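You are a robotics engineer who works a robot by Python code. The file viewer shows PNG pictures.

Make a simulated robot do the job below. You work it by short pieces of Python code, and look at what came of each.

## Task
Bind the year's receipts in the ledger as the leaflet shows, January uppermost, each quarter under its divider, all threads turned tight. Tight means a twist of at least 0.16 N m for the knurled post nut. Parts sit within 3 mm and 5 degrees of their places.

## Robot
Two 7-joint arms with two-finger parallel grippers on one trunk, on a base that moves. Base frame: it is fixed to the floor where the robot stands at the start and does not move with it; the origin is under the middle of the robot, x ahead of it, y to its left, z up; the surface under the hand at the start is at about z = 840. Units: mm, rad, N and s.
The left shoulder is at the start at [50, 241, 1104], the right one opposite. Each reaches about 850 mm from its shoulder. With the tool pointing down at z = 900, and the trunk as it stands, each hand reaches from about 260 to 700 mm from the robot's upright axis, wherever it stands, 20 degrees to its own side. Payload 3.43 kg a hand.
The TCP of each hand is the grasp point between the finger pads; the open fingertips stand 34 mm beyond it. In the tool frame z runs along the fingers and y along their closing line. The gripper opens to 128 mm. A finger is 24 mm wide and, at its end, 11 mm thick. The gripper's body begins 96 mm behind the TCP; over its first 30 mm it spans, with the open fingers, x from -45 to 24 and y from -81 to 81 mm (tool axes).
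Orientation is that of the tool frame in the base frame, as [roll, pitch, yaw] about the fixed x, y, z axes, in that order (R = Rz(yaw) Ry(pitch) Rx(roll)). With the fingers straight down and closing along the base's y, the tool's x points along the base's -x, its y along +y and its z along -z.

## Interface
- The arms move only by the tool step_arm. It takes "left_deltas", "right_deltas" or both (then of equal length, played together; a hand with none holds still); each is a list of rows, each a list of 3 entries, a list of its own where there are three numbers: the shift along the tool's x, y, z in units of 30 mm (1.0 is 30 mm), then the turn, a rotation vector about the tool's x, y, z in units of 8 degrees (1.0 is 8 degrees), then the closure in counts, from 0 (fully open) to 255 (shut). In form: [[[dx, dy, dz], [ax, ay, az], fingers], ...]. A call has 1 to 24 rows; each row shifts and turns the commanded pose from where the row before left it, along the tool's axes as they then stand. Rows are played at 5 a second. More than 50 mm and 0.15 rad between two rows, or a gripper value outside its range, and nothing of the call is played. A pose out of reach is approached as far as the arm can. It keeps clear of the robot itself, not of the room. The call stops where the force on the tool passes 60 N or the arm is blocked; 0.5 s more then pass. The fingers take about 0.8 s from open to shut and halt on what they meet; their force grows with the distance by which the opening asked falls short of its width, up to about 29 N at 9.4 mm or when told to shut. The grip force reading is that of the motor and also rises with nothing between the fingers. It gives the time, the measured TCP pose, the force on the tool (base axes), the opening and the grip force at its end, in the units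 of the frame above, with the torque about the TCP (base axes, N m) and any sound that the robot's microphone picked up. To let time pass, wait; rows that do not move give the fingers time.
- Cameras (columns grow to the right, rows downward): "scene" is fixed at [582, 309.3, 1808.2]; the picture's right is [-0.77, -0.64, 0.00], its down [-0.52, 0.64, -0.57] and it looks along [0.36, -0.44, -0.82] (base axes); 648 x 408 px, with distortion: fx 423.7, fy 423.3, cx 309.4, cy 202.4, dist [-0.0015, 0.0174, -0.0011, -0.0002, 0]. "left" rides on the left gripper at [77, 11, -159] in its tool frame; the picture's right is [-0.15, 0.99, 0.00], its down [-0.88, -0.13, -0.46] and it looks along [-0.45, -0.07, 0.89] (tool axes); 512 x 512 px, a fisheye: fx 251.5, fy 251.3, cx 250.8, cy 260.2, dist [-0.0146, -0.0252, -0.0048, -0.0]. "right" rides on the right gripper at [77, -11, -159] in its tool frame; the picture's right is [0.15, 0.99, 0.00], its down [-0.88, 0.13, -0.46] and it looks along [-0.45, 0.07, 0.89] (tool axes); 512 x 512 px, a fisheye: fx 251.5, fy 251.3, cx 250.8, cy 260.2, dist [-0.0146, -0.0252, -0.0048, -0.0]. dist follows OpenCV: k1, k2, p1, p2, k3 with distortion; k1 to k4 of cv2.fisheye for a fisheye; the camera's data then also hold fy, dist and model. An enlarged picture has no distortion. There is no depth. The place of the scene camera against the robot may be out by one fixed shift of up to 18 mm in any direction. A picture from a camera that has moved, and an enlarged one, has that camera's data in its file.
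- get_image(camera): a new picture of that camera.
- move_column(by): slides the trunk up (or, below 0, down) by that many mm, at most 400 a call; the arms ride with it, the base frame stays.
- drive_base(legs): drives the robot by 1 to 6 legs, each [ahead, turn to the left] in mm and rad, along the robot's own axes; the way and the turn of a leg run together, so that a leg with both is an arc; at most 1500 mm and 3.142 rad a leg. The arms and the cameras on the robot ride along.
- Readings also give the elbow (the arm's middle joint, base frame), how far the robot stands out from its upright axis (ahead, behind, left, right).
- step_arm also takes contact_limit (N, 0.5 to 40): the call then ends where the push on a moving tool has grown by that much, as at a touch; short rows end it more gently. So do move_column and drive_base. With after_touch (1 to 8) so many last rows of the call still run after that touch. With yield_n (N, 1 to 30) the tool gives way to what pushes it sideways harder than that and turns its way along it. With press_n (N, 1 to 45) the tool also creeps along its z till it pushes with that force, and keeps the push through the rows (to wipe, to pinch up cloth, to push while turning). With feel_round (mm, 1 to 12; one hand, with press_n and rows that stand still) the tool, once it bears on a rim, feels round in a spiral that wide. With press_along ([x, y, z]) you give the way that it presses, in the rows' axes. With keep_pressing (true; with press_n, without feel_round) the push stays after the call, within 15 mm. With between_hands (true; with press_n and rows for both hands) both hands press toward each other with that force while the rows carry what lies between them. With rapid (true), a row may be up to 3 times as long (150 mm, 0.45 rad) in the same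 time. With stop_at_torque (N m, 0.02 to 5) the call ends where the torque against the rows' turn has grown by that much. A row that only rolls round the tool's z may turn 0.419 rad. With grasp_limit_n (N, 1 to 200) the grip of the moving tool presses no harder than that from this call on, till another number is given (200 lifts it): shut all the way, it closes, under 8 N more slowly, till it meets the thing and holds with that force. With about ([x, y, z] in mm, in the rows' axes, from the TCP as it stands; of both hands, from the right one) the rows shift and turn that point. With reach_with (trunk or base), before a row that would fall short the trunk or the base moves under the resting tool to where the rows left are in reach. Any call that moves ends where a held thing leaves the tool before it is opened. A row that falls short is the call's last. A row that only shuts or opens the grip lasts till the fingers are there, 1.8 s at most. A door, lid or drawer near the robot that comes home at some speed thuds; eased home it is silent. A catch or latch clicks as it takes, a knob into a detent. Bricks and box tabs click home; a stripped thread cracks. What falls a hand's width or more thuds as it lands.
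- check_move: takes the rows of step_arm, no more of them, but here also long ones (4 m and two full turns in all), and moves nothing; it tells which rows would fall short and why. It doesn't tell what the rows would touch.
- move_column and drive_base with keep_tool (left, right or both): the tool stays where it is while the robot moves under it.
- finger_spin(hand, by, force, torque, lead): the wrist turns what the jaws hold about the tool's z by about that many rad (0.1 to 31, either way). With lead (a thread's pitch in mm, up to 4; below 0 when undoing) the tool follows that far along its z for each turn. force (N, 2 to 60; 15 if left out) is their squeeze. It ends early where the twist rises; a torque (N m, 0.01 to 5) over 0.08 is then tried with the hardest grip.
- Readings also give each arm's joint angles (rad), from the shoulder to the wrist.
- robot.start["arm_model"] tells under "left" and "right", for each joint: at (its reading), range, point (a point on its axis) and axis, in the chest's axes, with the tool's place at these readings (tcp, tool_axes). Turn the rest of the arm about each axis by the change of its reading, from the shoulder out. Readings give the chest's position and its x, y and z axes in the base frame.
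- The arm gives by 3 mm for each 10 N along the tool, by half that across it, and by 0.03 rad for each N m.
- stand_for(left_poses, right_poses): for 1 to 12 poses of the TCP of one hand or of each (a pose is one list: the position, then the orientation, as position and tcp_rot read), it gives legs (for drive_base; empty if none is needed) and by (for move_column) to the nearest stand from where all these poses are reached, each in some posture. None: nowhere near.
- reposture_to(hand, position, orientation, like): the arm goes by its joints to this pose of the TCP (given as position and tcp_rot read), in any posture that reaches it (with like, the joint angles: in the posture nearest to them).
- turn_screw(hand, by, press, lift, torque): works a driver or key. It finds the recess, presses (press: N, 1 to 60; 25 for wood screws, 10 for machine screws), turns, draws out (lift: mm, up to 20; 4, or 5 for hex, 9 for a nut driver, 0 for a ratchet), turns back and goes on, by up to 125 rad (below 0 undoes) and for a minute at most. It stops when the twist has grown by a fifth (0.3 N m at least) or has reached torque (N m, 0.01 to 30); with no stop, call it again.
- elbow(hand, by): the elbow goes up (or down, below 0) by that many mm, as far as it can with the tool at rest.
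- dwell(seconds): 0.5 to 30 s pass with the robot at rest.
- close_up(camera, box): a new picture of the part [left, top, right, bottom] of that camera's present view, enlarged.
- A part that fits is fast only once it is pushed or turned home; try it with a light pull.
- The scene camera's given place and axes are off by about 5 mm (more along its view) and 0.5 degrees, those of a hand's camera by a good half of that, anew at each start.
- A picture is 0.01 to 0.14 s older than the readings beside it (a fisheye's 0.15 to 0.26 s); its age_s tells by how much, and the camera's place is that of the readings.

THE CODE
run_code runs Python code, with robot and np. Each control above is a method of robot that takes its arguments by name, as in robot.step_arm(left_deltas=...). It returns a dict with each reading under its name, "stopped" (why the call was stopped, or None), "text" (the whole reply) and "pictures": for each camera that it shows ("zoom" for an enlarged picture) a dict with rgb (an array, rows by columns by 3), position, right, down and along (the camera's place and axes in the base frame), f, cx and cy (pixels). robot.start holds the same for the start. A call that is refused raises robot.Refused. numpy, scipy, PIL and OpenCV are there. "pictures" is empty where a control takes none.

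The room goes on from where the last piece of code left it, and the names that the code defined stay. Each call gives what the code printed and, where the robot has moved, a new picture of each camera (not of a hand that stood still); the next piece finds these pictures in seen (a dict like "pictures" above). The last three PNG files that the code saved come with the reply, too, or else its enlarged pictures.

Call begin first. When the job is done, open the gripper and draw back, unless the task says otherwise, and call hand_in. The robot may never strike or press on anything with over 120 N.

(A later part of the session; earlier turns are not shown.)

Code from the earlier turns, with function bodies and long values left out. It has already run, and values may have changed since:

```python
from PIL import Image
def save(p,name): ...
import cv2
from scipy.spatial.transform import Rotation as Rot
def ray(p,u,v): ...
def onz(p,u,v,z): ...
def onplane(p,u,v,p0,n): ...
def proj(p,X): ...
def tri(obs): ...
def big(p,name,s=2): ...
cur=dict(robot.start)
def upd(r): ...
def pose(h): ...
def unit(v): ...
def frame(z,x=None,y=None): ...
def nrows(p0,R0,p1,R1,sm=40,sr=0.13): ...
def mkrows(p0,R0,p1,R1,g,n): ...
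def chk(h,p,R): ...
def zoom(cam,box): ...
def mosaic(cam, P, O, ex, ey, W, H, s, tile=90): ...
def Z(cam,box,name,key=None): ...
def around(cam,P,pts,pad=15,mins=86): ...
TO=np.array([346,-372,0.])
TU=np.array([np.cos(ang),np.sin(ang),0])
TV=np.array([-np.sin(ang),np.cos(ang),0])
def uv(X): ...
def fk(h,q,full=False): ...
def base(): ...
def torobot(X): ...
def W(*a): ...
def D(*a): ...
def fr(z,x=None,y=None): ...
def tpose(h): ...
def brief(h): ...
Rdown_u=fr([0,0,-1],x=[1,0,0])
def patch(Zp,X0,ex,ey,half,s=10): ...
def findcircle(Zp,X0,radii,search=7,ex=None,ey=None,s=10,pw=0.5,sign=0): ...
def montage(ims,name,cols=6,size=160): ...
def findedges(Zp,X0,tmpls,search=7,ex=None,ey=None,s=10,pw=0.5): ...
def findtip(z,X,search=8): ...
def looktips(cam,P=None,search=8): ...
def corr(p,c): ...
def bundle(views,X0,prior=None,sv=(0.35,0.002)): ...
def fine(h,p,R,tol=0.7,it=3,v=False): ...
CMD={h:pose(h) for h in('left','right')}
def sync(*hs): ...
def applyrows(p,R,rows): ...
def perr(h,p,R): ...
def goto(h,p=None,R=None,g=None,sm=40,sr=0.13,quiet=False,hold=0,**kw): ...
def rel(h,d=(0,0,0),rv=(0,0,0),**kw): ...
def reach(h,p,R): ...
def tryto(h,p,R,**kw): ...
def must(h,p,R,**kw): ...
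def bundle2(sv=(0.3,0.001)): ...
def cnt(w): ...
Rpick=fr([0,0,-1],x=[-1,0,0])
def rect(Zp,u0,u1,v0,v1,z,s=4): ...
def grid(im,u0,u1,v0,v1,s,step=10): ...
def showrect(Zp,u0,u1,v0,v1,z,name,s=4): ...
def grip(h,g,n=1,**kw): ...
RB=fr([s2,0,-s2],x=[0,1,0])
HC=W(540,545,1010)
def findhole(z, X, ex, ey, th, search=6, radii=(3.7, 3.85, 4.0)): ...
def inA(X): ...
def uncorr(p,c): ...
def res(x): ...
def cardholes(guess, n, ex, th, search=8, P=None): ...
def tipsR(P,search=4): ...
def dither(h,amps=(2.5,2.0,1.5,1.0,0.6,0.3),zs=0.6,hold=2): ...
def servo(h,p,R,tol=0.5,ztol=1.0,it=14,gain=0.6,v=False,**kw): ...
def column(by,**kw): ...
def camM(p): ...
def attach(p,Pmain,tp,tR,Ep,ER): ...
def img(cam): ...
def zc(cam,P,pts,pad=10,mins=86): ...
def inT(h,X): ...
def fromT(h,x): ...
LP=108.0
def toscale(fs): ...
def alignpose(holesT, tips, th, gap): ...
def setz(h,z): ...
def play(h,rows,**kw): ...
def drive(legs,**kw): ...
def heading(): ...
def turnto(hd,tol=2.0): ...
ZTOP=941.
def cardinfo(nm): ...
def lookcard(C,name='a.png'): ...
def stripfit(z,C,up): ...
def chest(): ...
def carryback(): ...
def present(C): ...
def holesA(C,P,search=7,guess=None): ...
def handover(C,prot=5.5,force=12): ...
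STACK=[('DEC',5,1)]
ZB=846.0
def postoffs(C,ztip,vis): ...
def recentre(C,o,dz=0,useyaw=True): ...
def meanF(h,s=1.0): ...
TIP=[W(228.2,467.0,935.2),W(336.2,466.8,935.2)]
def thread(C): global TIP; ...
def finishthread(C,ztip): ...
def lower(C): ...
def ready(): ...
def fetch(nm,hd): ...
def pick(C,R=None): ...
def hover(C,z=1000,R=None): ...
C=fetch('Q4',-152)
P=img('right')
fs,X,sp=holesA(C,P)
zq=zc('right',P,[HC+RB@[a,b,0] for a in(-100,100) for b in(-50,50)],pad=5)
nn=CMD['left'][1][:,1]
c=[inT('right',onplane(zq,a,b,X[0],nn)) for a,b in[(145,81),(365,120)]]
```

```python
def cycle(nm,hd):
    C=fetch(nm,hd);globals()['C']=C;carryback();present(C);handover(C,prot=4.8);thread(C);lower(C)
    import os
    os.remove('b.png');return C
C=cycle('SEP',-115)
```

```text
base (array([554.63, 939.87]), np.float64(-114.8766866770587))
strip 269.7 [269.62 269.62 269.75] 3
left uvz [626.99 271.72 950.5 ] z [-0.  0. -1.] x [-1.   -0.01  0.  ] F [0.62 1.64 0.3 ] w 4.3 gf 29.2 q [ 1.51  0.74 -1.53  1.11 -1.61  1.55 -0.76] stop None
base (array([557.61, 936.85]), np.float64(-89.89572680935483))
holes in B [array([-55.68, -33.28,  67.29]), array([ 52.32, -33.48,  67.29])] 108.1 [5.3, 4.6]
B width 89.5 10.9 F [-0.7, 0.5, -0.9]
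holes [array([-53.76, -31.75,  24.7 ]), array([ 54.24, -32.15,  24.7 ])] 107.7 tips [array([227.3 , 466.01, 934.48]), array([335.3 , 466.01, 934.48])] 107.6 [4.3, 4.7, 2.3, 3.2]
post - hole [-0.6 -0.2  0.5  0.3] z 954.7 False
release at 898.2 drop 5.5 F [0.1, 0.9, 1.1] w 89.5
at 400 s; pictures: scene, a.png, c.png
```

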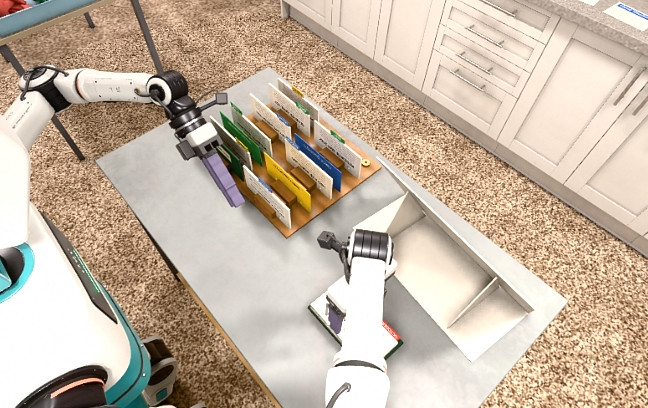

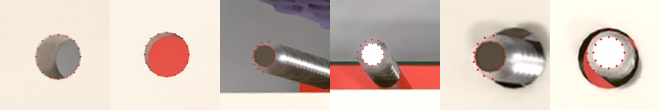

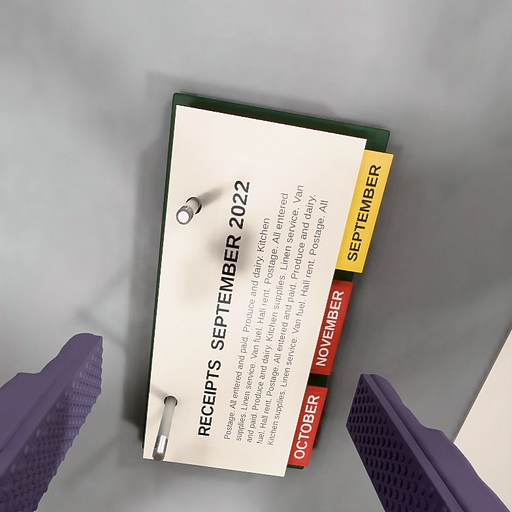

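```python
ready();turnto(-172)
(u0,v0),h0=base()
must('left',W(u0-230,675,1120),fr([0,0,-1],x=[1,0,0]) if False else fr([0,0,-1],x=[0.8,-0.6,0]) if False else CMD['left'][1],quiet=False)
print(cur['stands out'])
```

```text
base (array([556.96, 944.96]), np.float64(186.4991135617543))
left uvz [ 327.69  675.91 1119.2 ] z [-0. -0. -1.] x [-0.78  0.62  0.  ] F [ 0.6 -0.5  0.8] w 17.9 gf 0.0 q [ 1.92  1.14 -1.27  2.42 -1.    1.85  0.6 ] stop None
   err [ 0.72  0.91 -0.8 ] [ 0.12  0.34 -0.11]
[484.0, 280.0, 576.0, 531.0]
at 409 s; pictures: scene, right, left
```

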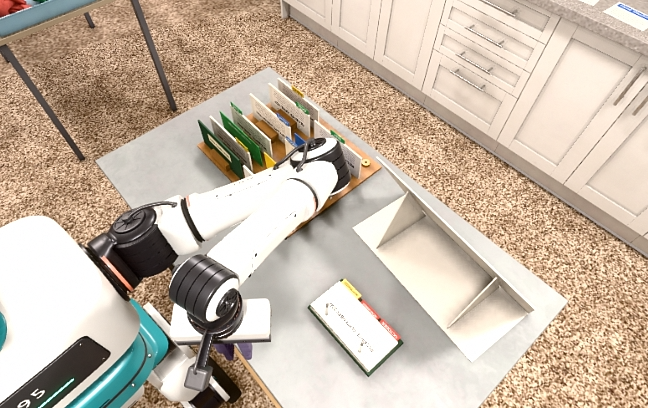

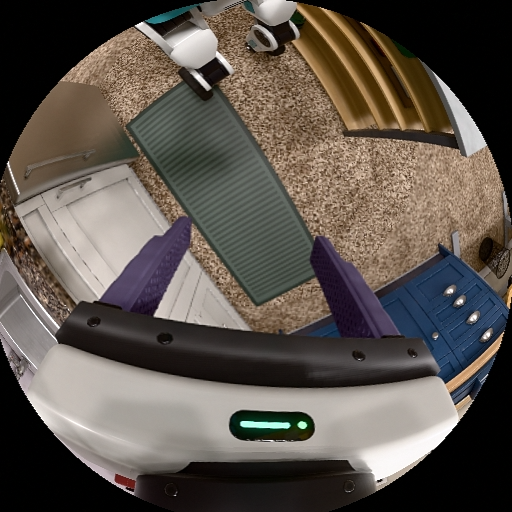

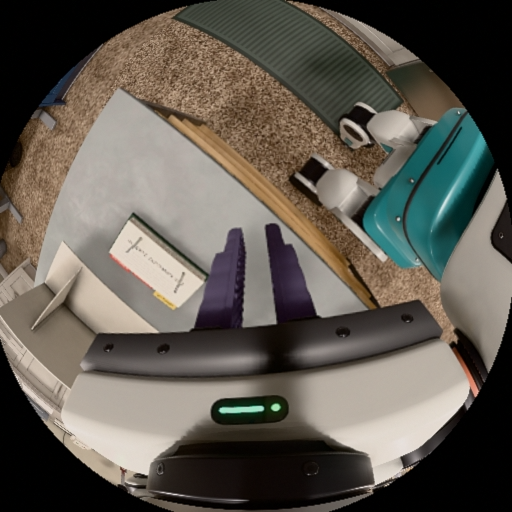

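```python
P=img('left');z=zc('left',P,[W(420,700,100),W(700,700,100),W(600,720,850)],pad=10)
print(uv(P['position']),base())
showrect(z,380,760,600,860,100,'a.png',s=1.6);showrect(z,380,760,600,860,800,'b.png',s=1.6)
```

```text
[ 270.9   730.24 1280.26] (array([556.96, 944.96]), np.float64(186.4991135617543))
at 409 s; pictures: a.png, b.png
```

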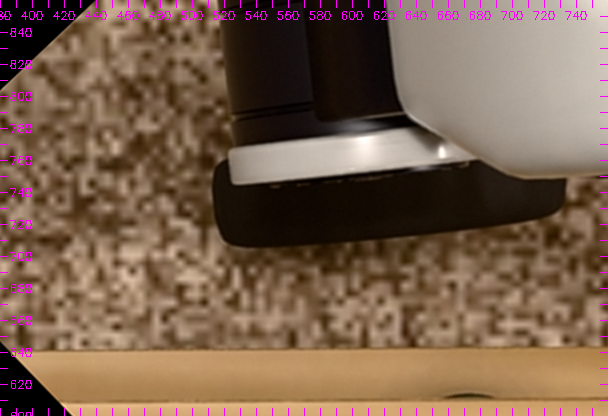

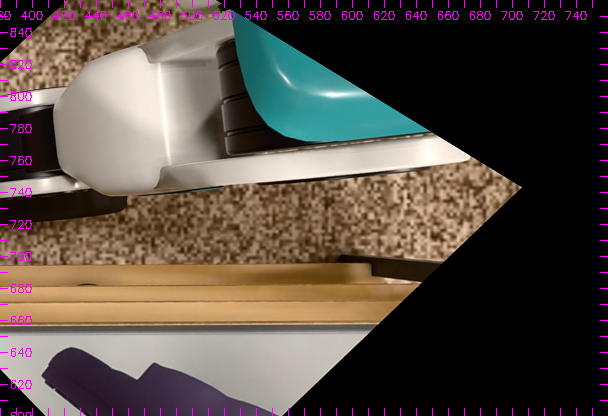

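```python
def lineto(u,v,back=False,legs=2,maxdev=None):
    for k in range(legs):
        (u0,v0),h0=base();du,dv=u-u0,v-v0;dist=np.hypot(du,dv)
        if dist<8: break
        th=np.degrees(np.arctan2(dv,du))+(180 if back else 0);d=(th-h0+180)%360-180
        if abs(d)>1.2: drive([[0,np.radians(d)]])
        (u0,v0),h0=base();d=(th-h0+180)%360-180
        if abs(d)>2: drive([[0,np.radians(d)]])
        drive([[(-1 if back else 1)*dist/(legs-k),0]]);print('base',base())
must('left',W(480,480,1110),Rpick)
lineto(950,922,back=True)
C=cardinfo('AUG');C['v']+=0.5
for z in(1060,1000,950,1085): print(z,reach('left',W(C['uc']+46,C['v'],z),Rpick))
```

```text
base (array([754.37, 928.66]), np.float64(176.4150563674518))
Traceback (most recent call last):
  File "code63", line 12, in <module>
    lineto(950,922,back=True)
    ~~~~~~^^^^^^^^^^^^^^^^^^^
  File "code63", line 10, in lineto
    drive([[(-1 if back else 1)*dist/(legs-k),0]]);print('base',base())
    ~~~~~^^^^^^^^^^^^^^^^^^^^^^^^^^^^^^^^^^^^^^^^^
  File "code49", line 5, in drive
    if r['stopped']: raise RuntimeError('drive stopped: '+r['stopped'])
                     ^^^^^^^^^^^^^^^^^^^^^^^^^^^^^^^^^^^^^^^^^^^^^^^^^^
RuntimeError: drive stopped: stopped in leg 1: the robot was blocked (the scanner: something stands in the base's way); the commanded pose is now the measured one
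at 420 s; pictures: scene, right, left
```

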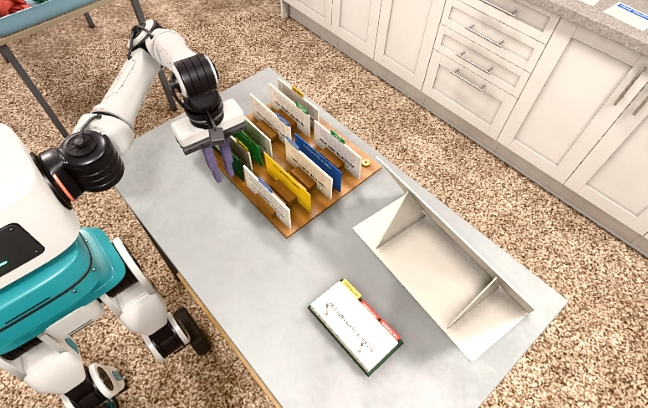

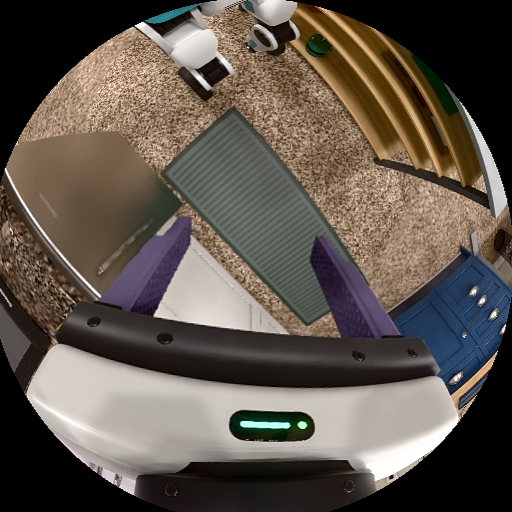

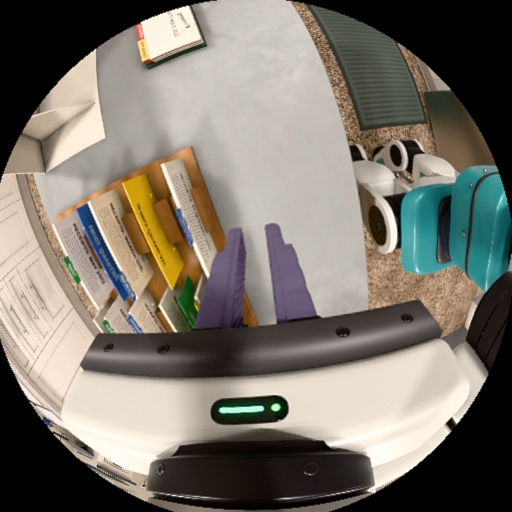

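```python
print(base(),cur['stands out'],cur['chest position'])
C=cardinfo('AUG');C['v']+=0.5
for up in(C['uc']+46,C['uc']-46):
  for z in(950,1085): print(up,z,reach('left',W(up,C['v'],z),Rpick))
def P6(p,R): return [*map(float,p),*map(float,Rot.from_matrix(R).as_euler('xyz'))]
r=robot.stand_for(left_poses=[P6(W(C['uc']+46,C['v'],z),Rpick) for z in(950,1080)]);print(r['text'])
```

```text
(array([805.14, 927.74]), np.float64(178.24852131187043)) [484.0, 280.0, 546.0, 531.0] [1304.4, 397.6, 1208.5]
932.0 950 (False, 'left hand would fall short: row 13 (row 13: the arm is stretched; short by 11.0 mm and 0.0 rad; no clear posture reaches the last pose from here; it does with the tool turned by [-0.262, 0.052, 0.0] rad about the base axes; with reach_with the robot looks for a place from which the rows are in reach)')
932.0 1085 (False, 'left hand would fall short: row 12 (row 12: the arm is stretched; short by 22.0 mm and 0.0 rad; no clear posture reaches the last pose from here; it does with the tool turned by [-0.524, 0.087, 0.0] rad about the base axes; with reach_with the robot looks for a place from which the rows are in reach)')
840.0 950 (True, 'every row is in reach')
840.0 1085 (True, 'every row is in reach')
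legs: [[0.0, -0.661], [-855.1, 0.0], [0.0, 0.661]]
by: 0.0
at 420 s; pictures: scene
```

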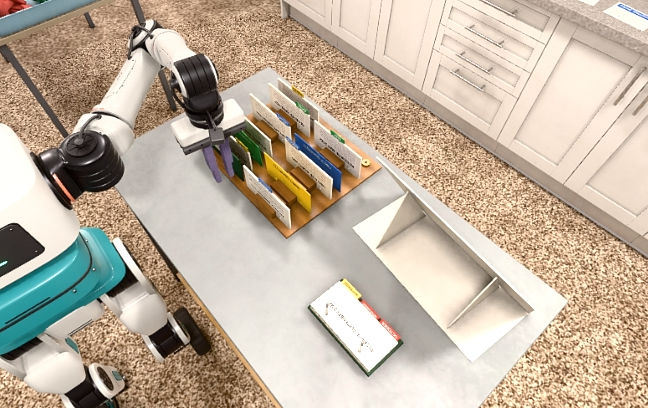

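```python
for z in(950,1000,1040,1075): print(z,reach('left',W(C['uc']-8,C['v'],z),Rpick)[0])
print(reach('left',W(C['uc']-50,C['v'],1080),Rpick)[0])
must('left',W(840,200,1070),Rpick,g=cnt(18))
must('left',W(C['uc']-8,C['v'],1005),Rpick,hold=2,quiet=False)
z=lookcard(dict(C,side=-8/44))
```

```text
950 True
1000 True
1040 True
1075 False
True
left uvz [ 877.26   93.22 1005.4 ] z [-0.  0. -1.] x [-1.  0.  0.] F [-0.08 -0.12  0.6 ] w 17.9 gf 0.0 q [ 1.47  1.95 -1.38  0.28 -1.65  1.63 -1.64] stop None
   err [-0.74 -0.28  0.4 ] [ 0.03  0.06 -0.2 ]
at 424 s; pictures: scene, left, a.png
```

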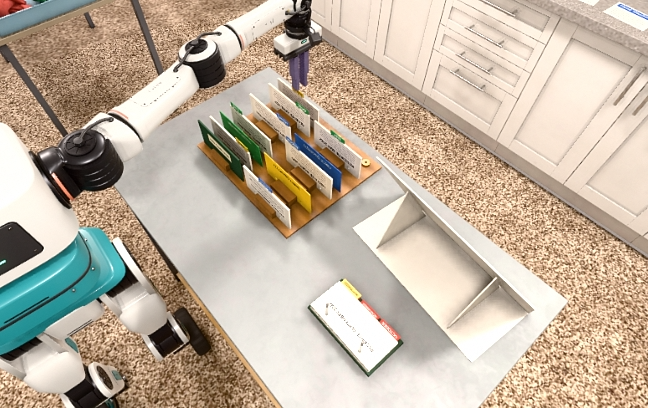

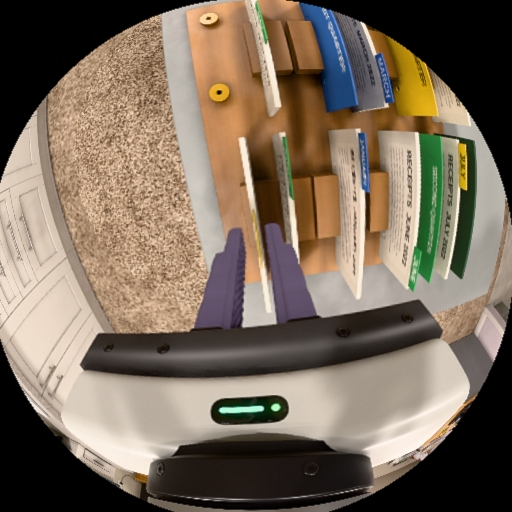

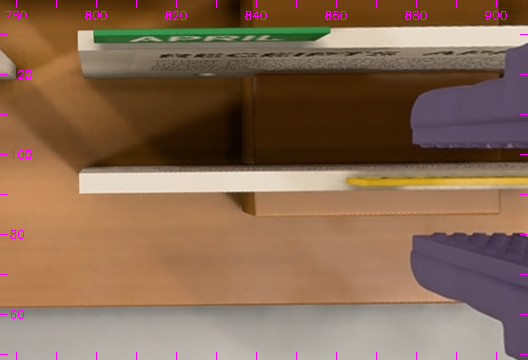

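```python
def pick(C,R=None,lift=None):
    R=Rpick if R is None else R
    up=C['uc']+46*C['side'];zt=C.get('ztop',ZTOP)
    P=img('left');u0=C['uc']-105;u1=max(up+30,C['uc']+10)
    z=zc('left',P,[W(u0,C['v'],zt),W(u1,C['v'],zt)],pad=8)
    vc,out,ok=stripfit(z,C,up)
    if ok.sum()>6: vc=float(np.polyval(np.polyfit(out[ok,0],out[ok,1],1),up))
    print('strip',round(vc,1),out[:,1],ok.sum())
    im=rect(z,u0,u1,C['v']-25,C['v']+25,zt,3);y=int((C['v']+25-vc)*3);cv2.line(im,(0,y),(25,y),(255,0,255),1);cv2.line(im,(im.shape[1]-25,y),(im.shape[1],y),(255,0,255),1)
    Image.fromarray(im).save('a.png')
    if 'vfix' in C: vc=C['vfix']
    elif abs(vc-C['v'])>5.5 or ok.sum()<2: raise RuntimeError('strip not sure')
    must('left',W(up,vc+0.5,zt+52),R)
    r=goto('left',W(up,vc+0.5,zt+9),R,contact_limit=4,hold=1,quiet=True)
    if r['stopped']: raise RuntimeError('touched on the way down')
    grip('left',255,2);brief('left')
    if not(C['th']-2.2<cur['left_width']<C['th']+0.8): raise RuntimeError('bad pinch')
    C['cA']=R.T@(W(C['uc'],vc+0.5,zt-C['h']/2)-CMD['left'][0])
    r=rel('left',[0,0,32],contact_limit=8)
    if r['stopped']: raise RuntimeError('stuck in slot')
    must('left',setz('left',1085)+D(lift or 0,0,0),R)
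C['uc']=890.5;C['side']=-8/46;C['vfix']=93.3
pick(C,lift=-45)
must('left',W(800,260,1095),Rpick,quiet=False)
```

```text
strip 93.2 [92.88 93.   93.12 93.12 91.25 93.38 93.5 ] 6
left uvz [881.85  93.64 949.  ] z [ 0.  0. -1.] x [-1.  0.  0.] F [ 0.8  -1.07  0.1 ] w 4.1 gf 29.0 q [ 1.72  1.97 -1.6   0.29 -1.69  1.54 -1.64] stop None
left uvz [ 800.92  258.82 1095.1 ] z [-0.01  0.   -1.  ] x [-1.   -0.    0.01] F [ 0.07  0.72 -0.4 ] w 4.1 gf 29.1 q [ 1.4   2.53 -1.22  1.62 -1.41  1.81 -0.83] stop None
   err [ 0.92 -1.18  0.1 ] [0.15 0.4  0.25]
at 432 s; pictures: scene, left, a.png
```

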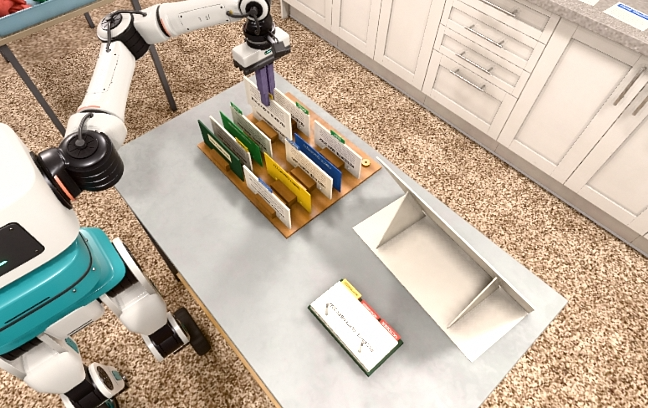

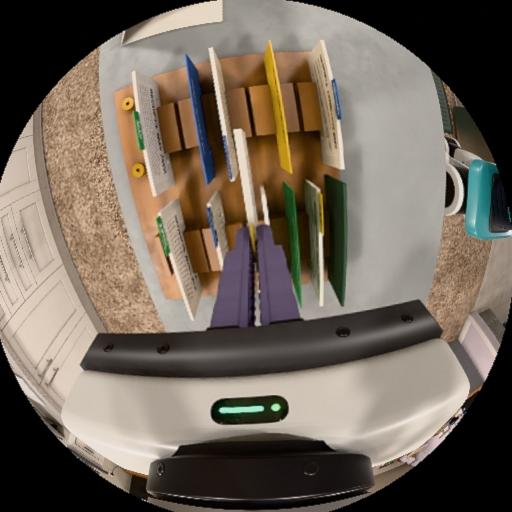

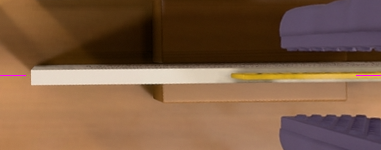

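```python
must('left',W(600,370,1100),Rpick,quiet=False)
lineto(557,942,legs=1)
carryback();present(C)
P=img('right');fs,X,sp=holesA(C,P);print([inT('right',x) for x in X],sp,[(f['r'],f['score']) for f in fs]);print('A tcp in B',inT('right',CMD['left'][0]))
save(zc('right',P,[HC+RB@[a,b,0] for a in(-100,100) for b in(-50,50)],pad=5),'b.png')
```

```text
left uvz [ 599.8  372.  1096.4] z [-0.01  0.   -1.  ] x [-1.   -0.    0.01] F [ 0.02 -0.1  -0.9 ] w 4.1 gf 29.2 q [ 1.18  2.2  -0.98  1.96 -1.26  1.71 -0.11] stop None
   err [-0.2  2.  -3.6] [0.03 0.4  0.25]
base (array([557.82, 939.63]), np.float64(176.81612682404338))
base (array([561.93, 942.2 ]), np.float64(-91.95837487182578))
[array([-30.81, -37.36,  66.27]), array([ 77.19, -36.57,  66.27])] 108.60294655302877 [(4.0, 5.275461196899414), (4.0, 4.29111909866333)]
A tcp in B [17. 54. 70.]
at 450 s; pictures: scene, right, left, b.png
```

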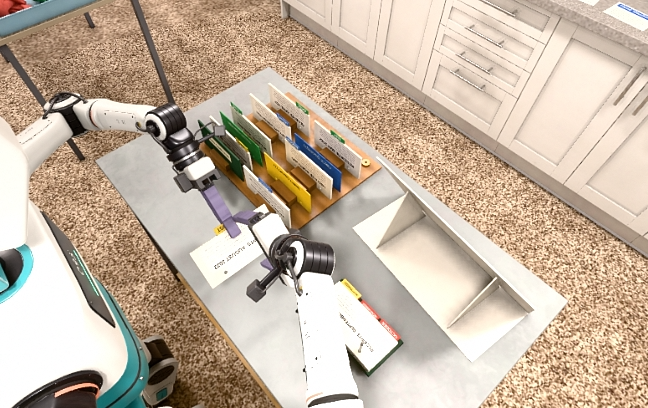

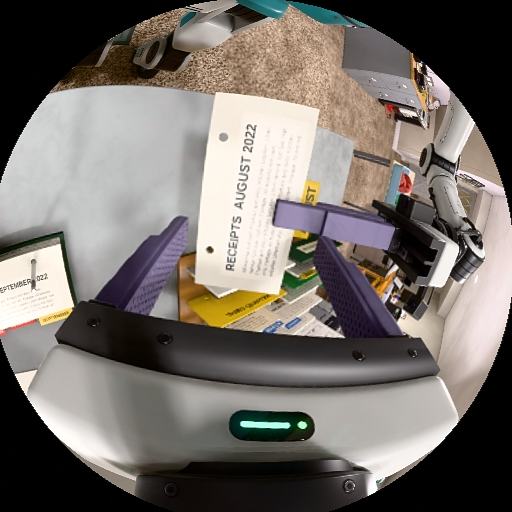

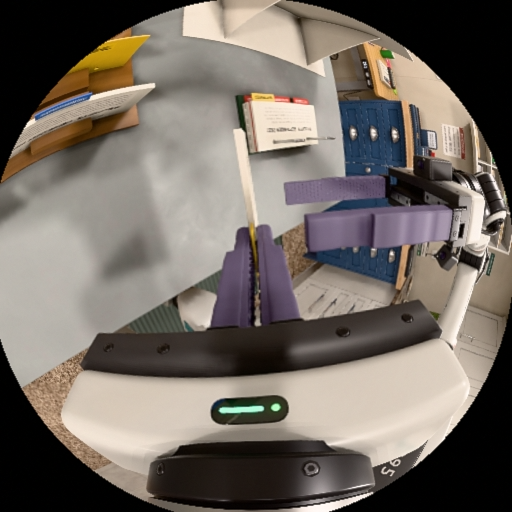

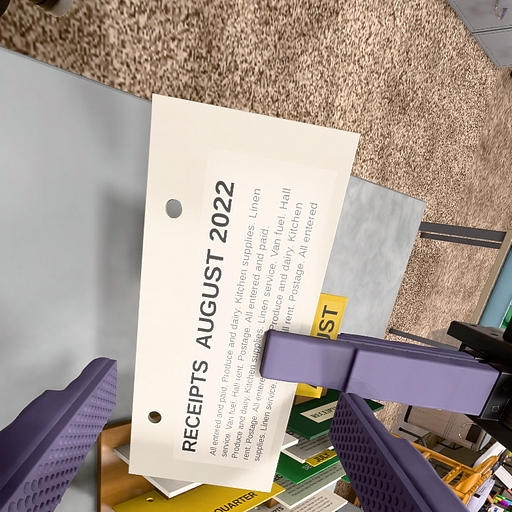

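```python
import os
handover(C,prot=4.8);thread(C);lower(C);os.remove('b.png')
```

```text
holes in B [array([-30.81, -37.36,  66.27]), array([ 77.19, -36.57,  66.27])] 108.6 [5.3, 4.3]
B width 89.6 10.5 F [0.4, 0.0, 0.4]
holes [array([ -4.42, -31.95,  24.7 ]), array([103.58, -32.05,  24.7 ])] 107.7 tips [array([228.94, 464.79, 936.27]), array([336.94, 464.79, 936.27])] 108.6 [3.0, 4.0, 2.3, 3.4]
post - hole [-0.2  1.   0.2  0.5] z 956.5 False
right uvz [233.18 433.14 946.7 ] z [ 0. -0. -1.] x [1. 0. 0.] F [-0.35  0.24 -1.2 ] w 89.6 gf 10.4 q [ 1.88  0.79 -2.15  1.49 -1.31  1.25 -1.02] stop stopped in row 3 (right hand): the force on the tool changed by as much as was asked; the commanded pose now lies on the row's line, as far along as the tool got
   err [-0.48  0.12 39.5 ] [-0.09  0.    0.21]
Traceback (most recent call last):
  File "code68", line 3, in <module>
    handover(C,prot=4.8);thread(C);lower(C);os.remove('b.png')
                                   ~~~~~^^^
  File "code56", line 37, in lower
    raise RuntimeError('stopped on the posts')
RuntimeError: stopped on the posts
at 466 s; pictures: scene, right, left, b.png, a.png
```

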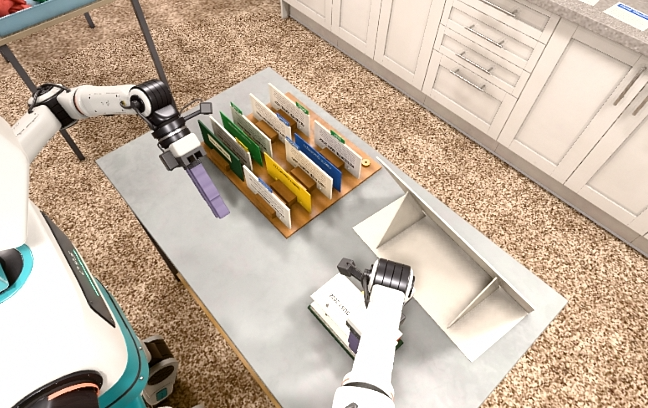

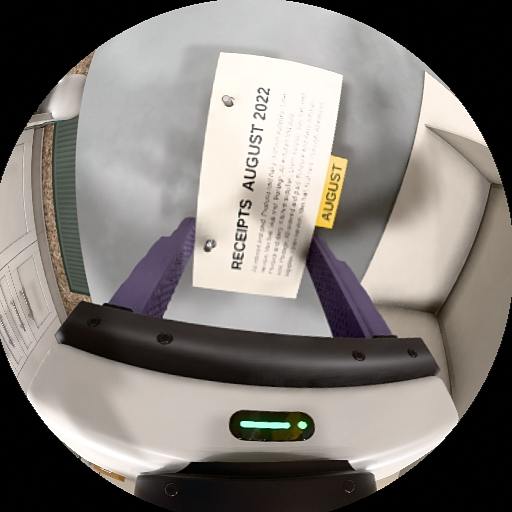

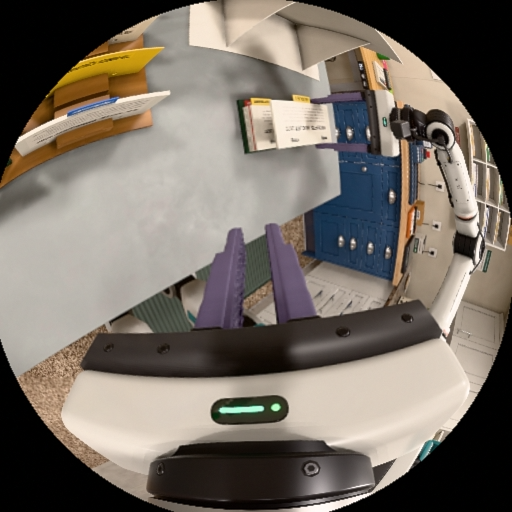

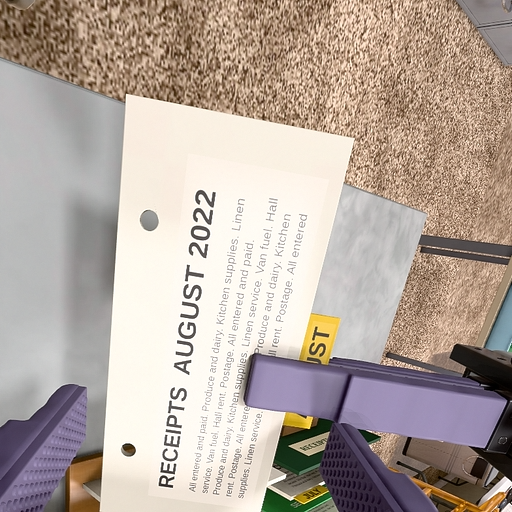

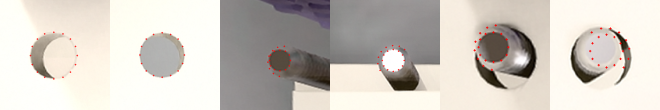

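```python
def holeviews(C,name='a.png',size=300):
    P=img('right');ims=[]
    for X in C['HT']:
        X=fromT('right',X);zz=zc('right',P,[X]);im=patch(zz,X,TU,-TV,12,15)
        cv2.drawMarker(im,(180,180),(255,0,0),cv2.MARKER_CROSS,12,1);ims.append(im)
    montage(ims,name,size=size)
holeviews(C);vis=[];print(postoffs(C,935.2,vis),meanF('right'),uv(CMD['right'][0]));montage(vis,'c.png')
```

```text
[[-0.2  1.1]
 [-0.2  0.9]] [-0.02  0.22 -0.94] [233.66 433.02 946.7 ]
at 467 s; pictures: scene, a.png, c.png
```

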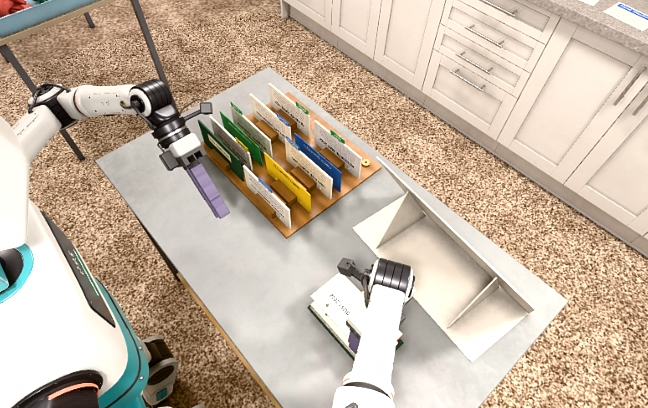

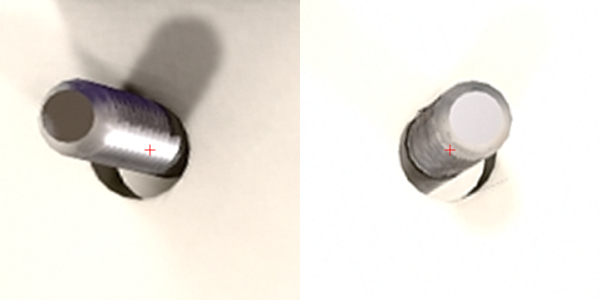

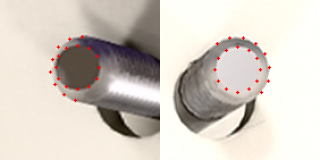

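```python
def lower(C):
    th=C['th'];zt=C['HT'][0][2];top=ZB+sum(s[1] for s in STACK)
    zf=top+34+1.2
    for k in range(4):
        if CMD['right'][0][2]<=zf+3.1: break
        r=goto('right',setz('right',zf+3),contact_limit=3,sm=3,quiet=True)
        if not r['stopped']: break
        vis=[];o=postoffs(C,C['tp'][0][2]-0.7,vis);print('caught; post - hole',o.ravel());montage(vis,'a.png')
        if k==3 or np.abs(o).max()>2.1: raise RuntimeError('stopped on the posts')
        o[1,0]=o[:,0].mean()*0.7;recentre(C,o,dz=1.5)
    r=goto('right',setz('right',zf),contact_limit=3,sm=1.5,hold=1,quiet=True)
    print('release at',round(CMD['right'][0][2],1),'drop',round(CMD['right'][0][2]-zt-th-top,1),'F',cur['right_wrist_force'],'w',cur['right_width'])
    if r['stopped']: rel('right',[0,0,1])
    r=grip('right',cnt(C['h']+10),3)
    r=goto('right',setz('right',990),sm=20,hold=1,quiet=True)
    STACK.append((C['name'],th,C['tab']))
    goto('right',W(uv(TIP[0])[0]+54,440,990),Rdown_u,hold=1,quiet=True)
    P=img('right');save(zc('right',P,[W(180,370,top),W(390,480,top)]),'c.png')
recentre(C,np.array([[-0.2,1.1],[-0.2,0.9]]),dz=1.5);vis=[];print(postoffs(C,935.2,vis))
lower(C)
```

```text
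[[-0.9  0.4]
 [-0.5  0.9]]
release at 903.2 drop 5.5 F [0.4, -0.5, -0.6] w 89.6
at 475 s; pictures: scene, right, c.png
```

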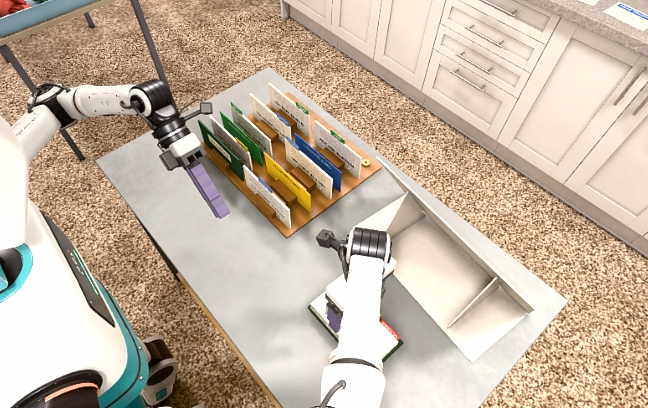

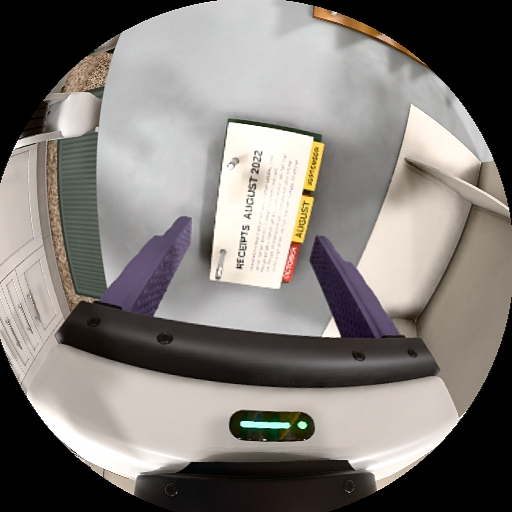

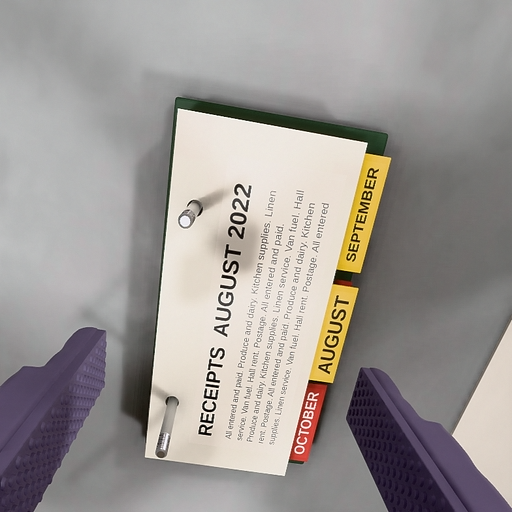

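```python
BIAS=np.array([0.1,0.0,0])
def thread(C):
    global TIP
    th=C['th'];zt=C['HT'][0][2];zv=935.2+9+th+zt;edge=C['h']/2
    tv=(uv(TIP[0])[1]+uv(TIP[1])[1])/2;tu=(uv(TIP[0])[0]+uv(TIP[1])[0])/2
    must('right',W(390,480,1040),fr([0.2,0,-1],x=[0.7,0.7,0]))
    must('right',W(tu+4,tv-edge-9,1000),Rdown_u);must('right',W(tu+4,tv-edge-9,zv),Rdown_u,hold=2)
    P=img('right');RBm=CMD['right'][1]
    fh=cardholes([fromT('right',x) for x in C['HT']],-RBm[:,2],RBm[:,0],th,search=3,P=P);ft=tipsR(P,5)
    sh,st=np.linalg.norm(fh[0]['X']-fh[1]['X']),np.linalg.norm(ft[0]['X']-ft[1]['X'])
    HT=[inT('right',X) for X in toscale(fh)];tp=toscale(ft);vis=[f['vis'] for f in fh+ft]
    print('holes',HT,round(sh,1),'tips',[uv(x) for x in tp],round(st,1),[round(f['score'],1) for f in fh+ft])
    if abs(sh-LP)>1.6 or abs(st-LP)>2.0 or abs(uv(tp[0])[1]-uv(tp[1])[1])>4: montage(vis,'a.png');raise RuntimeError('measure not sure')
    C['HT']=HT;C['tp']=tp
    p,R,a=alignpose(HT,tp,th,4);p=p+D(BIAS)
    goto('right',p+[0,0,4],R,quiet=True,sm=20);goto('right',p,R,hold=1,quiet=True)
    TIP=[np.array([t[0],t[1],935.2]) for t in tp]
    vis+=finishthread(C,tp[0][2]-0.7);montage(vis,'a.png',cols=8,size=110)
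def finishthread(C,ztip):
    vis=[];zt=C['HT'][0][2];zend=ztip+zt-6
    for k in range(5):
        r=goto('right',setz('right',zend),contact_limit=3,sm=2,hold=1,quiet=True)
        o=postoffs(C,ztip,vis);print('post - hole',o.ravel(),'z',round(CMD['right'][0][2],1),bool(r['stopped']))
        if not r['stopped']: break
        recentre(C,o,dz=1.5,useyaw=bool(C['boff']) or CMD['right'][0][2]<ztip+zt+2.5)
    else:
        montage(vis,'a.png');raise RuntimeError('did not thread')
    if (abs(o[:,1].mean())>0.5 or abs(o[1,0])>0.6) and np.abs(o).max()<1.8: recentre(C,o*0.8)
    return vis
C=cycle('JUL',-92)
```

```text
base (array([561.93, 942.2 ]), np.float64(-91.95837487182578))
strip 345.8 [344.62 344.75 343.   343.   344.88 345.   345.   345.12 345.12 345.25 345.25 345.38 345.5  345.5 ] 12
left uvz [931.84 347.81 949.9 ] z [ 0.  0. -1.] x [-1.  0. -0.] F [ 0.2  -0.57  0.6 ] w 4.1 gf 28.2 q [ 1.47  0.77 -1.46  1.   -1.66  1.57 -1.31] stop None
base (array([561.91, 942.3 ]), np.float64(-91.95837487182578))
holes in B [array([-55.36, -33.86,  68.12]), array([ 52.64, -33.96,  68.12])] 107.7 [5.6, 4.5]
B width 89.6 9.9 F [-0.4, -0.5, 0.2]
holes [array([-54.16, -31.98,  23.05]), array([ 53.84, -31.78,  23.05])] 108.7 tips [array([230.01, 466.33, 935.02]), array([338.01, 466.83, 935.02])] 107.9 [4.1, 3.2, 2.4, 3.4]
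right uvz [283.85 434.43 960.1 ] z [ 0. -0. -1.] x [1. 0. 0.] F [ 0.79 -0.98 -1.2 ] w 89.6 gf 10.5 q [ 1.94  0.69 -2.18  1.53 -1.25  1.24 -0.91] stop stopped in row 7 (right hand): the force on the tool changed by as much as was asked; the commanded pose now lies on the row's line, as far along as the tool got
   err [-0.62 -0.27  8.73] [-0.03 -0.17 -0.26]
post - hole [-2.2 -1.  -1.4 -1.1] z 960.1 True
post - hole [-0.1  0.3  0.5  0.3] z 951.4 False
release at 908.2 drop 7.2 F [-0.8, -0.3, 0.7] w 89.6
at 521 s; pictures: scene, left, a.png, c.png
```

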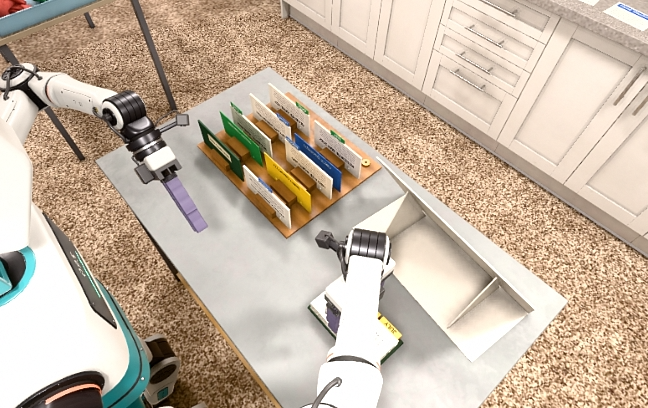

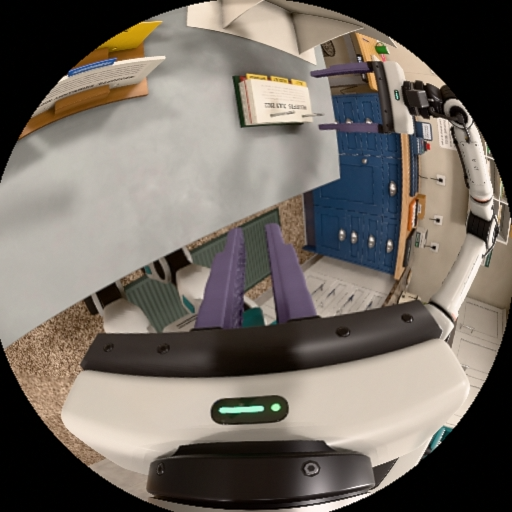

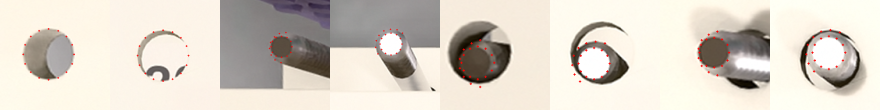

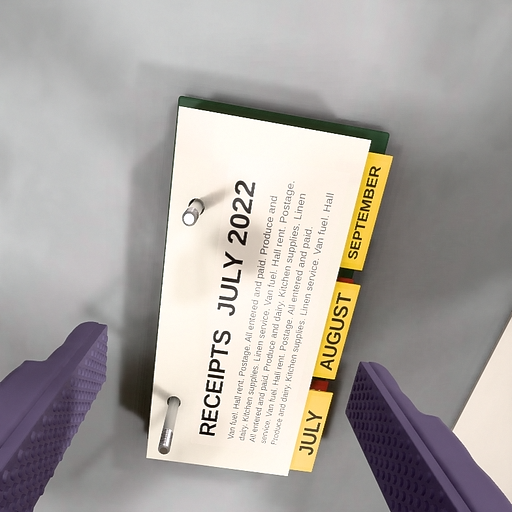

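```python
C=cycle('Q3',-110)
```

```text
base (array([559.02, 939.75]), np.float64(-110.40761587503829))
strip 307.5 [307.5  307.5  307.62] 3
left uvz [625.53 307.53 950.4 ] z [-0. -0. -1.] x [-1.  0.  0.] F [ 0.11 -0.59  0.4 ] w 0.9 gf 29.2 q [ 1.5   0.68 -1.52  1.22 -1.63  1.56 -0.68] stop None
base (array([559.17, 944.55]), np.float64(-90.35409304545946))
holes in B [array([-52.57, -32.87,  67.55]), array([ 55.43, -33.66,  67.55])] 108.7 [4.3, 3.9]
B width 89.5 10.4 F [-1.4, -1.1, 0.5]
holes [array([-53.78, -32.08,  27.03]), array([ 54.22, -31.28,  27.03])] 108.1 tips [array([227.67, 468.15, 935.56]), array([335.67, 467.45, 935.56])] 108.2 [3.1, 3.5, 2.6, 3.6]
post - hole [ 0.2 -1.3 -0.7 -0.5] z 955.9 False
release at 913.2 drop 6.2 F [0.2, 0.8, 1.6] w 89.5
at 565 s; pictures: scene, left, a.png, c.png
```

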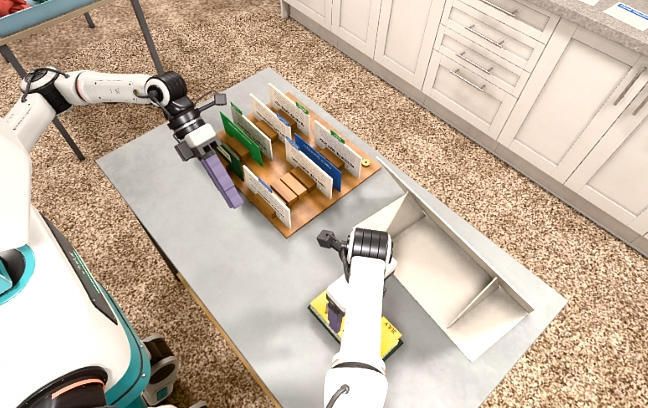

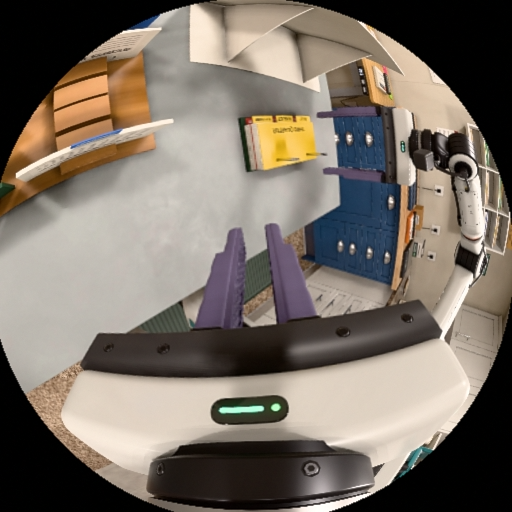

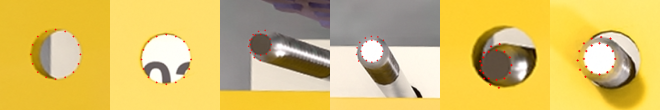

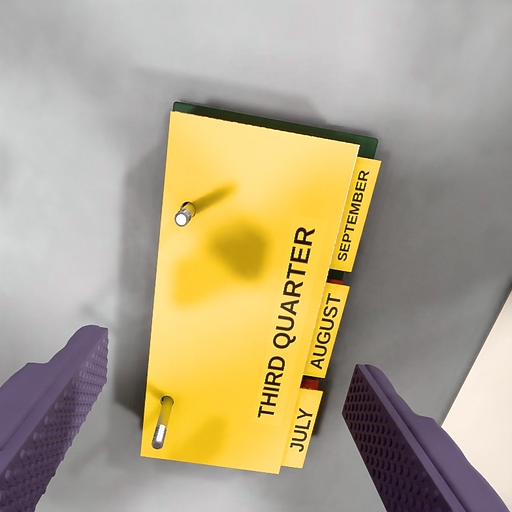

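```python
Pl=img('left');z=zc('left',Pl,[W(378,390,845),W(378,480,845),W(378,390,935),W(378,480,935)],pad=10)
def sideview(z,u,name,v0=360,v1=500,z0=835,z1=945,s=4):
    a,b=np.meshgrid(np.arange(v0,v1,1/s),np.arange(z1,z0,-1/s))
    X=TO+u*TU+a[...,None]*TV+b[...,None]*np.array([0,0,1.])
    q=proj(z,X.reshape(-1,3)).reshape(a.shape+(2,)).astype(np.float32)
    Image.fromarray(grid(cv2.remap(np.asarray(z['rgb']).astype(np.uint8),q[...,0],q[...,1],cv2.INTER_CUBIC),v0,v1,z0,z1,s)).save(name)
sideview(z,377.5,'d.png')
C=cycle('JUN',-115)
```

```text
base (array([557.67, 943.87]), np.float64(-114.70479933851946))
strip 273.0 [273. 273. 273.] 3
left uvz [842.08 274.05 948.7 ] z [ 0.  0. -1.] x [-1.  0. -0.] F [-0.29  2.18  0.5 ] w 4.3 gf 28.9 q [ 1.49  1.16 -1.53  1.17 -1.59  1.53 -1.13] stop None
base (array([564.29, 944.35]), np.float64(-89.9530225888679))
holes in B [array([-56.59, -33.14,  64.66]), array([ 51.41, -33.14,  64.66])] 109.4 [5.4, 4.7]
B width 89.5 10.3 F [1.1, 1.3, 0.8]
holes [array([-55.1, -31.8,  24.2]), array([ 52.9, -32. ,  24.2])] 108.0 tips [array([227.99, 466.16, 934.66]), array([335.99, 466.37, 934.66])] 107.7 [4.2, 4.0, 2.8, 3.8]
post - hole [-1.4 -0.6 -0.9 -0.6] z 952.2 False
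release at 915.2 drop 6.0 F [-0.2, 0.1, 1.1] w 89.5
at 613 s; pictures: scene, d.png, a.png, c.png
```

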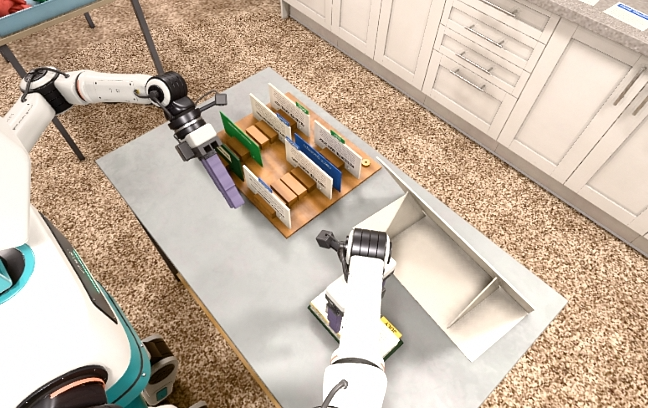

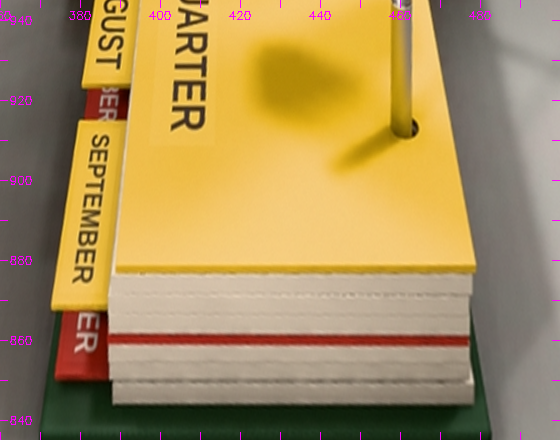

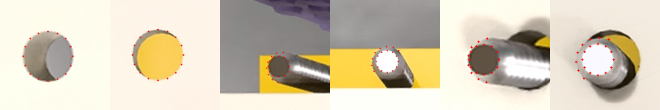

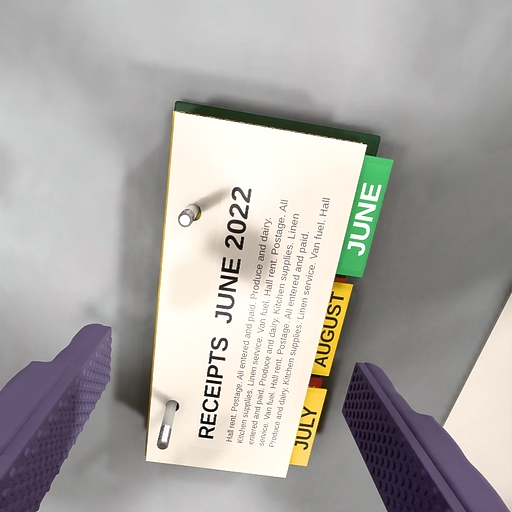

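```python
C=cycle('MAY',-160)
```

```text
base (array([554.82, 943.87]), np.float64(-159.2809157996975))
strip 126.6 [125.12 125.12 125.25 125.38 125.38 125.5  125.62 125.62 125.88 125.88 126.   126.12 126.12 126.25] 14
left uvz [721.51 127.58 951.4 ] z [ 0. -0. -1.] x [-1.  0. -0.] F [0.58 0.71 0.1 ] w 4.0 gf 29.0 q [ 1.23  1.78 -1.53  0.73 -1.3   1.43 -1.43] stop None
base (array([556.88, 942.61]), np.float64(-90.69786772253796))
holes in B [array([-25.25, -34.22,  65.65]), array([ 82.74, -33.13,  65.65])] 108.9 [4.9, 4.3]
B width 89.5 9.9 F [0.1, 0.7, 0.0]
holes [array([ -4.68, -31.85,  23.7 ]), array([103.32, -32.15,  23.7 ])] 108.3 tips [array([229.96, 466.99, 937.32]), array([337.96, 466.5 , 937.32])] 109.2 [3.2, 4.0, 2.9, 3.8]
right uvz [233.68 433.23 963.1 ] z [-0. -0. -1.] x [ 1. -0. -0.] F [ 0.12 -0.08 -0.6 ] w 89.5 gf 10.2 q [ 1.95  0.83 -2.17  1.52 -1.3   1.28 -1.  ] stop stopped in row 5 (right hand): the force on the tool changed by as much as was asked; the commanded pose now lies on the row's line, as far along as the tool got
   err [-0.83 -1.89  8.78] [-0.15  0.23  0.13]
post - hole [-0.3  0.8 -1.2  1. ] z 963.1 True
post - hole [ 1.9 -0.7 -0.3  0.5] z 954.3 False
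release at 920.2 drop 6.5 F [0.1, -0.7, -0.3] w 89.5
at 669 s; pictures: scene, left, a.png, c.png
```

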